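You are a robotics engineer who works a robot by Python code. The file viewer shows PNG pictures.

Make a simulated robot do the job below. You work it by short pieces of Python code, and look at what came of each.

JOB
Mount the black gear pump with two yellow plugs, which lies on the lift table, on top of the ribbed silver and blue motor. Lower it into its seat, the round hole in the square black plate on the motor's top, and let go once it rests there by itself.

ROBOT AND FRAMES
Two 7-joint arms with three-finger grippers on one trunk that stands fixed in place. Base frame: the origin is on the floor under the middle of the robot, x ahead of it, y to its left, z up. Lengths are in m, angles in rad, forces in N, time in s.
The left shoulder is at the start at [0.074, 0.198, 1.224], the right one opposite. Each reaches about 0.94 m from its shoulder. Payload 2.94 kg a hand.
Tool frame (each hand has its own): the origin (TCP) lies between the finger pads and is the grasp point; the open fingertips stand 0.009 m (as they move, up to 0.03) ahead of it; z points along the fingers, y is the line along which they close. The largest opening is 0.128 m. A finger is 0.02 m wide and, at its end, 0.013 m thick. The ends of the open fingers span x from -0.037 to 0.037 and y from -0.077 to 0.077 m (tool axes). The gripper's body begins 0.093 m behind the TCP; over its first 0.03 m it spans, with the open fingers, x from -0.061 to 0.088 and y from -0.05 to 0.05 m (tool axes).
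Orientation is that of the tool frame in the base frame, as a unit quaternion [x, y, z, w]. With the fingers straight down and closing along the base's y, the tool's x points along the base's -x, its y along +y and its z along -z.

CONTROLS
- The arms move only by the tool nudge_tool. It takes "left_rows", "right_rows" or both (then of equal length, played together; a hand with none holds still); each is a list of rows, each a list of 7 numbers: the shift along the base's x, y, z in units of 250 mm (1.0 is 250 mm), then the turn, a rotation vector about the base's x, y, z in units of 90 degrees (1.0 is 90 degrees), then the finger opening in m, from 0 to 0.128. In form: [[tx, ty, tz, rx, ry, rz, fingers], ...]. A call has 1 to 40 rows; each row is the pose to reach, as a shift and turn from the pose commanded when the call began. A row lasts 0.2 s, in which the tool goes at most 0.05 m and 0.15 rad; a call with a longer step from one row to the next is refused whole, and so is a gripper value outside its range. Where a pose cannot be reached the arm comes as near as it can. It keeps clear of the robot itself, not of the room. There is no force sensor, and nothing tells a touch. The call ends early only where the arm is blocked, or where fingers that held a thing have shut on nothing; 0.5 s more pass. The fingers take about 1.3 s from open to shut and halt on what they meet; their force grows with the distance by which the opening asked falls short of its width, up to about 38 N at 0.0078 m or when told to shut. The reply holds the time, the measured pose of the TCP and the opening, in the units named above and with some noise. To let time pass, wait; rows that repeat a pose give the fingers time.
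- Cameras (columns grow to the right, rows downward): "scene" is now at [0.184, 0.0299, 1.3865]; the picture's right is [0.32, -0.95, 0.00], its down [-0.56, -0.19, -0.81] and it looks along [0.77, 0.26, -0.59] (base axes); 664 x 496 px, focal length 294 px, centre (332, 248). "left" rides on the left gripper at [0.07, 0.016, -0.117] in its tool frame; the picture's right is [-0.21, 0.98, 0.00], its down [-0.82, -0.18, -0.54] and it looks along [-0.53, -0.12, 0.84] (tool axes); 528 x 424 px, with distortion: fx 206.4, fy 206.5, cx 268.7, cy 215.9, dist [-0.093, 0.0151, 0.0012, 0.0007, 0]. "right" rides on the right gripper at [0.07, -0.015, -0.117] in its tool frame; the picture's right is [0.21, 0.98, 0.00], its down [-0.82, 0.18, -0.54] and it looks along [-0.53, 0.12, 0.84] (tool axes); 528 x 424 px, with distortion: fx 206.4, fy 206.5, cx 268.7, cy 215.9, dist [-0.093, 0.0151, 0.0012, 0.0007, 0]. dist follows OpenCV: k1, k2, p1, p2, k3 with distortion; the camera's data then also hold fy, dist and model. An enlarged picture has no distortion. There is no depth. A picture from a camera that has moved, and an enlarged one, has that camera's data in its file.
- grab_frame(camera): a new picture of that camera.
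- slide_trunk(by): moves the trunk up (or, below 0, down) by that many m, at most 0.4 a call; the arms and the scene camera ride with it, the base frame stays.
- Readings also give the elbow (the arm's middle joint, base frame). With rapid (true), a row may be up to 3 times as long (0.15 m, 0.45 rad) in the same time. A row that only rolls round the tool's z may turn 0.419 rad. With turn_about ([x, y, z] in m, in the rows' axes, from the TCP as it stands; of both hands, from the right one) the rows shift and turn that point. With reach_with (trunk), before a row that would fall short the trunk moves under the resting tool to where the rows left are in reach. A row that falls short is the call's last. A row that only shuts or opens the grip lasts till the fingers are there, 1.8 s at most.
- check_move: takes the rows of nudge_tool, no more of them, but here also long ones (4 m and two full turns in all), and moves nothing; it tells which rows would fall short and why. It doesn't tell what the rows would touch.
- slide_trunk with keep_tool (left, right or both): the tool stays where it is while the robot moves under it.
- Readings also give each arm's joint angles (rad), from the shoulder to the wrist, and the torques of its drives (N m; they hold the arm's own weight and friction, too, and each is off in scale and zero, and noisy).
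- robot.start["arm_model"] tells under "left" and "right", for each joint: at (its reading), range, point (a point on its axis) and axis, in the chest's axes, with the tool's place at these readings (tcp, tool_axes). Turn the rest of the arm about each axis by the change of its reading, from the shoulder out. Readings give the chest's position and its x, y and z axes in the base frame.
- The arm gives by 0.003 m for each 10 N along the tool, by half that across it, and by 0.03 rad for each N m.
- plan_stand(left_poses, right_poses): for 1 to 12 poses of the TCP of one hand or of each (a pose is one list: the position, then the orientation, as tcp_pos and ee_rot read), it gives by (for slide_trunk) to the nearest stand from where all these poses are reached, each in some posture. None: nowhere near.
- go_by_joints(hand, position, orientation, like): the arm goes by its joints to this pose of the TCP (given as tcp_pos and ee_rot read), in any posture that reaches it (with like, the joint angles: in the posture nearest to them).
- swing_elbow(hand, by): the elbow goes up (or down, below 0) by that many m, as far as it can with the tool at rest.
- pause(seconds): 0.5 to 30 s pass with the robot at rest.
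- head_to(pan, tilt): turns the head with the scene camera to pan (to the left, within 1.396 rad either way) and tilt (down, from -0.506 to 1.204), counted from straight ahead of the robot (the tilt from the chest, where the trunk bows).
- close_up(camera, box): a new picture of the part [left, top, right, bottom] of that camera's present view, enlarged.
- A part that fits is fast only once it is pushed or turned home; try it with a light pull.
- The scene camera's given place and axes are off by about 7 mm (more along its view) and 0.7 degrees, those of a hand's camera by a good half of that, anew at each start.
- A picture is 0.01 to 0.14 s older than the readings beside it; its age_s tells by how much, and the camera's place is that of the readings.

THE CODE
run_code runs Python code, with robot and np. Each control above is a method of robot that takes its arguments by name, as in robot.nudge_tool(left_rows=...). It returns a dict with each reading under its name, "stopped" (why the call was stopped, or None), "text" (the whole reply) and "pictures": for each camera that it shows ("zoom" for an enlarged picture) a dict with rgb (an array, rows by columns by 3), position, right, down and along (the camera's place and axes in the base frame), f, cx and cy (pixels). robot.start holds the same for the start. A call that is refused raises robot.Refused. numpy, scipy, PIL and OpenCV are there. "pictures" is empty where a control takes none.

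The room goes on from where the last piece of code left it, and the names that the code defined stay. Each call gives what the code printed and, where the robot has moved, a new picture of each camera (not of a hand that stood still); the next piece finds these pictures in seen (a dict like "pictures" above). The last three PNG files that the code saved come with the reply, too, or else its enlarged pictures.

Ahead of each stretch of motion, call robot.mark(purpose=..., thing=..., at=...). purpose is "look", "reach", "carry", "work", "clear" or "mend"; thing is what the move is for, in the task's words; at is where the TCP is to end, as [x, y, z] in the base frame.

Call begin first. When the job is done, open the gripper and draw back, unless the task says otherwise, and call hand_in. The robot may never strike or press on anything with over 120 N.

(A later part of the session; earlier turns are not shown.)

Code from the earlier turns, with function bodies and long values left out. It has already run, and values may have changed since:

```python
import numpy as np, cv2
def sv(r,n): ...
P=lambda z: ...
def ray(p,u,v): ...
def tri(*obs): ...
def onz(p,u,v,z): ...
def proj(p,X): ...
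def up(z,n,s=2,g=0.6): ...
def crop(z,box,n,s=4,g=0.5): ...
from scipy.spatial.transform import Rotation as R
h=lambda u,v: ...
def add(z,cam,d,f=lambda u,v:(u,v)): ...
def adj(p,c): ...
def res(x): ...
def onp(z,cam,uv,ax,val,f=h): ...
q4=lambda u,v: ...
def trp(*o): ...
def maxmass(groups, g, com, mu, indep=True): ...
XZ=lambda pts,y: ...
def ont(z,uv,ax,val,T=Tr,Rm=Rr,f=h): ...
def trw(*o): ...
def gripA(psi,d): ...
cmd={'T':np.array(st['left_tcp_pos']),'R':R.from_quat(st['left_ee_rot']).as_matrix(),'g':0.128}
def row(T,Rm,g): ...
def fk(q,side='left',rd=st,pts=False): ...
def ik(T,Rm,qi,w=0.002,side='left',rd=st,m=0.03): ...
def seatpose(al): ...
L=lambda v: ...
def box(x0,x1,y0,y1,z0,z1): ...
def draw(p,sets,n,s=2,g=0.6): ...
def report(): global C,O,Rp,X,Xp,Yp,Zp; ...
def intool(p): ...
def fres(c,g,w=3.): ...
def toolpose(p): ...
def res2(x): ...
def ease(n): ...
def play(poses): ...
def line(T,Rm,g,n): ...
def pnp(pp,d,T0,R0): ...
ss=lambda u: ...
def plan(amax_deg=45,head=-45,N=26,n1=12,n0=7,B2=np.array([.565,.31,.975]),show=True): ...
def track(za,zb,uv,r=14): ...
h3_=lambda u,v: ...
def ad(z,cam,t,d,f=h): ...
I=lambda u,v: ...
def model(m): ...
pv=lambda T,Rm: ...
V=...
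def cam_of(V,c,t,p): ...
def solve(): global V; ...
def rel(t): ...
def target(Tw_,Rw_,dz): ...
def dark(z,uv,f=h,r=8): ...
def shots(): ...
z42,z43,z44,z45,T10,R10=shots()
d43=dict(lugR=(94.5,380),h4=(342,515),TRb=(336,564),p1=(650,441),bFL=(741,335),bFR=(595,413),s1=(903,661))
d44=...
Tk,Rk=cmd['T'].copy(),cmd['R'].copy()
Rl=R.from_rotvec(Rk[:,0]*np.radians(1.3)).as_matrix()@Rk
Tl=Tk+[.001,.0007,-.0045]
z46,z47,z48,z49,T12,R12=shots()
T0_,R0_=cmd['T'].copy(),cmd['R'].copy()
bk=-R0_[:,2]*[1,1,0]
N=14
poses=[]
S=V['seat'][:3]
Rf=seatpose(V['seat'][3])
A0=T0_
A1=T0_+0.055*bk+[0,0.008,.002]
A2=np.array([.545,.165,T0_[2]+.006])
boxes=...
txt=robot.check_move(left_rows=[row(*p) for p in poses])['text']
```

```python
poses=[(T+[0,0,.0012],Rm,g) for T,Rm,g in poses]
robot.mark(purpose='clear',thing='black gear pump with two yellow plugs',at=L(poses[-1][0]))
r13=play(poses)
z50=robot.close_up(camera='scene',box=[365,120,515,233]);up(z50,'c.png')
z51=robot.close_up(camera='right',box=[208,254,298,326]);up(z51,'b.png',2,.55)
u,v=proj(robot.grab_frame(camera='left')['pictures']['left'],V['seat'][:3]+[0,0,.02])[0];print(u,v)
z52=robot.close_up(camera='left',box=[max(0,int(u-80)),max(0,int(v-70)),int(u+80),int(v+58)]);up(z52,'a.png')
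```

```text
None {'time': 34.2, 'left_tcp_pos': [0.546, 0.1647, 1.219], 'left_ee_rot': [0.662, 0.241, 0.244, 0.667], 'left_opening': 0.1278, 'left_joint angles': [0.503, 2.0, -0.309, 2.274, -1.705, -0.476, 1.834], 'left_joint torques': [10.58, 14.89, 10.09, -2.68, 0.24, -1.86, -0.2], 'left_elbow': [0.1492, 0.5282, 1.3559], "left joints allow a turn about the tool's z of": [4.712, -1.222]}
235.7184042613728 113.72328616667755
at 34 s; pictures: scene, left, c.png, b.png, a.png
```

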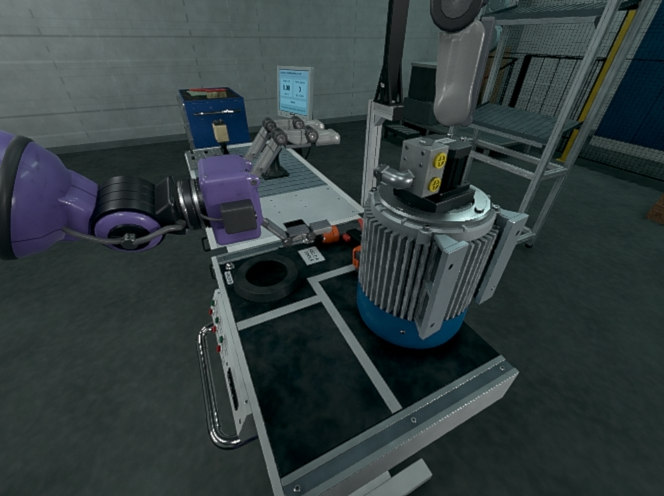

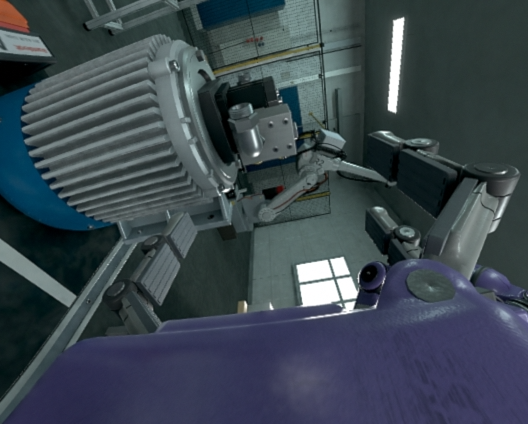

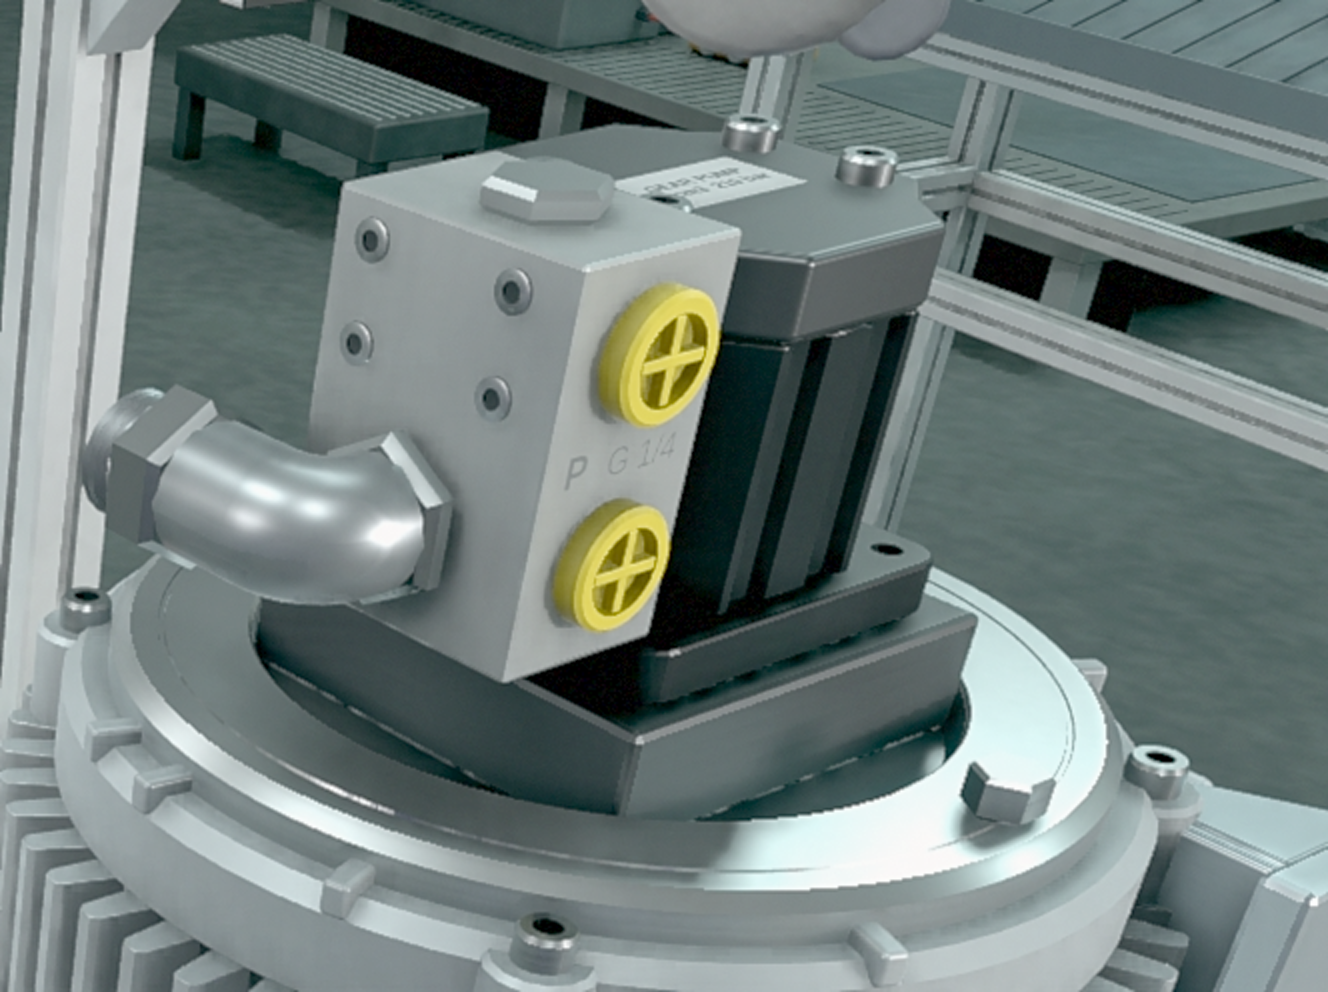

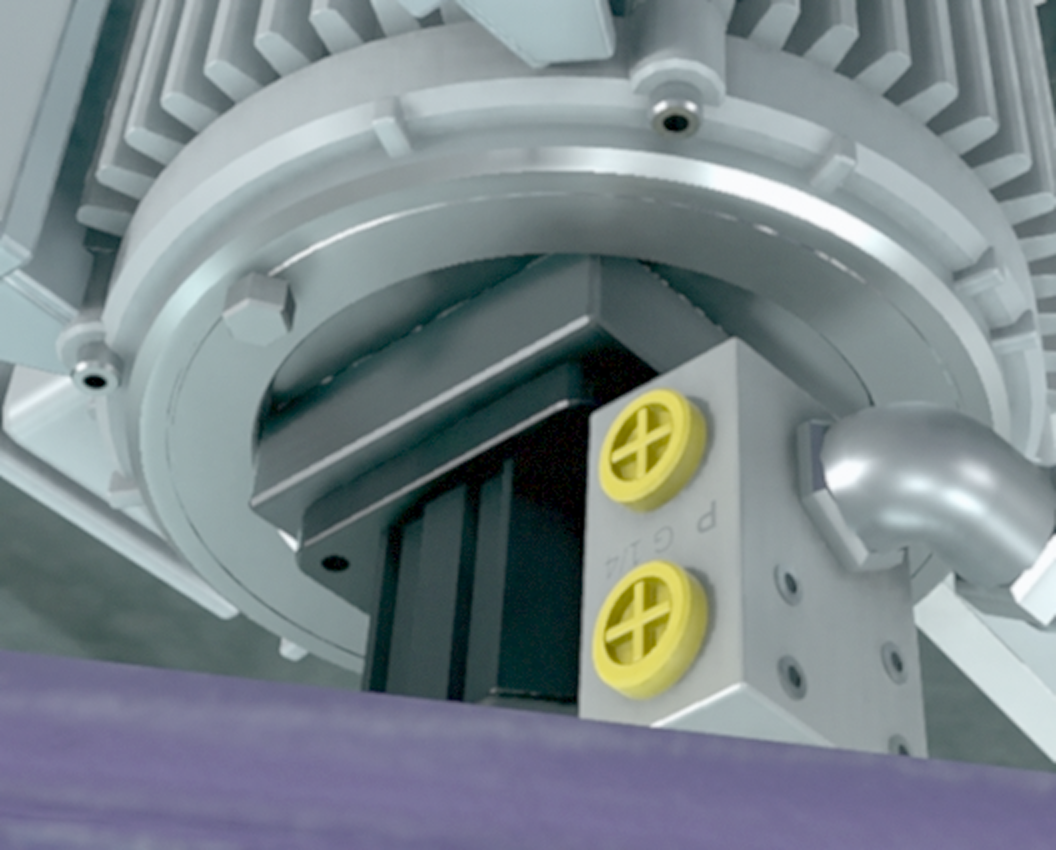

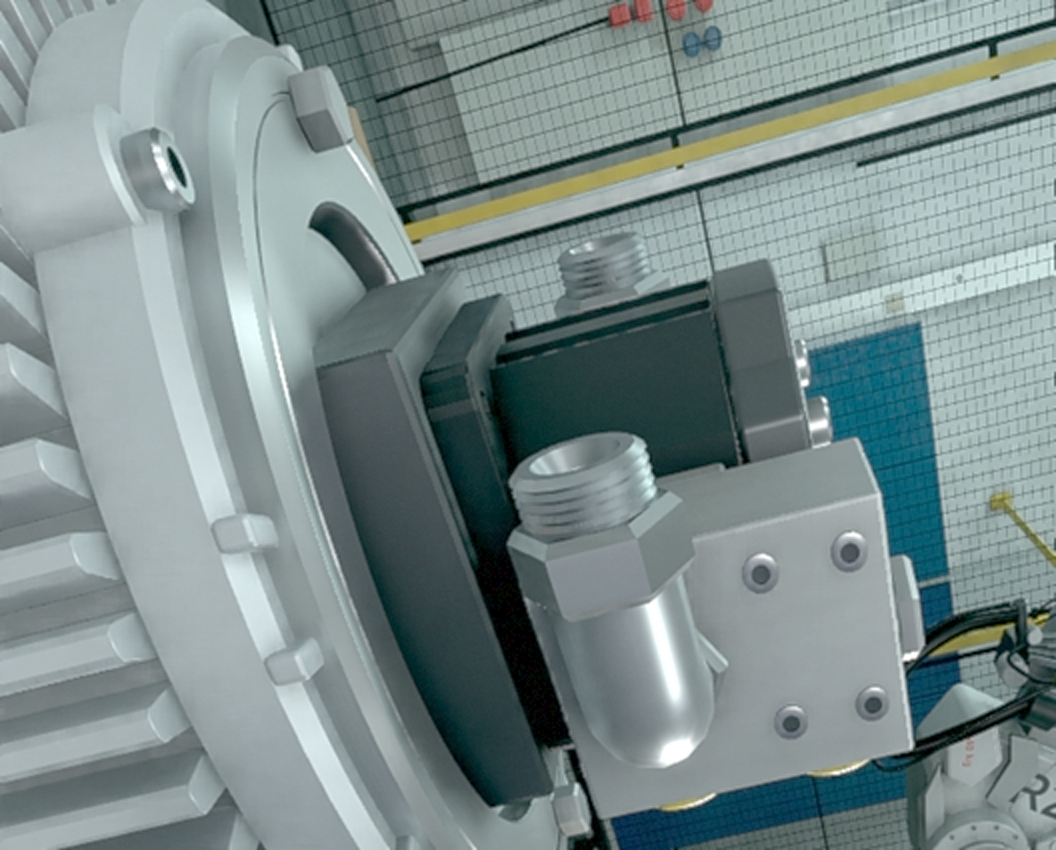

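```python
V['P13']=V['P10'].copy()
ad(z50,'scene',13,dict(TRb=(886,549),lugR=(1161,758),lugN=(547,927),lugL=(86,597),s1=(354,343),s2=(370,240),s3=(490,398),s4=(511,291),bFL=(501,683),bBL=(585,270),bBR=(740,229),bBLd=(343,183)))
ad(z51,'right',13,dict(TRb=(335,563),lugR=(95,381),lugN=(675,122),p1=(645,445),p2=(641,621),bFL=(736,337),s3=(790,585),s4=(794,678),s1=(897,664)))
ad(z52,'left',13,dict(lugL=(177,166),s1=(761,574),s2=(850,551),s3=(792,722),s4=(873,704),bBLd=(880,494),bBRd=(859,437)))
solve();rel(13)
```

```text
rms 0.6538366844696637 [(('seat', 'scene', 0), array([-2.2,  1.3])), (('lugL', 'left', 0), array([-2.6,  0.8]))]
13 offset mm [-1.1809  0.3366 -0.027 ] rot deg [ 0.0673 -0.0408  0.6825]
at 34 s; pictures: none, as the robot has not moved
```

Request:
hand_in()

```text
Handed in.
```

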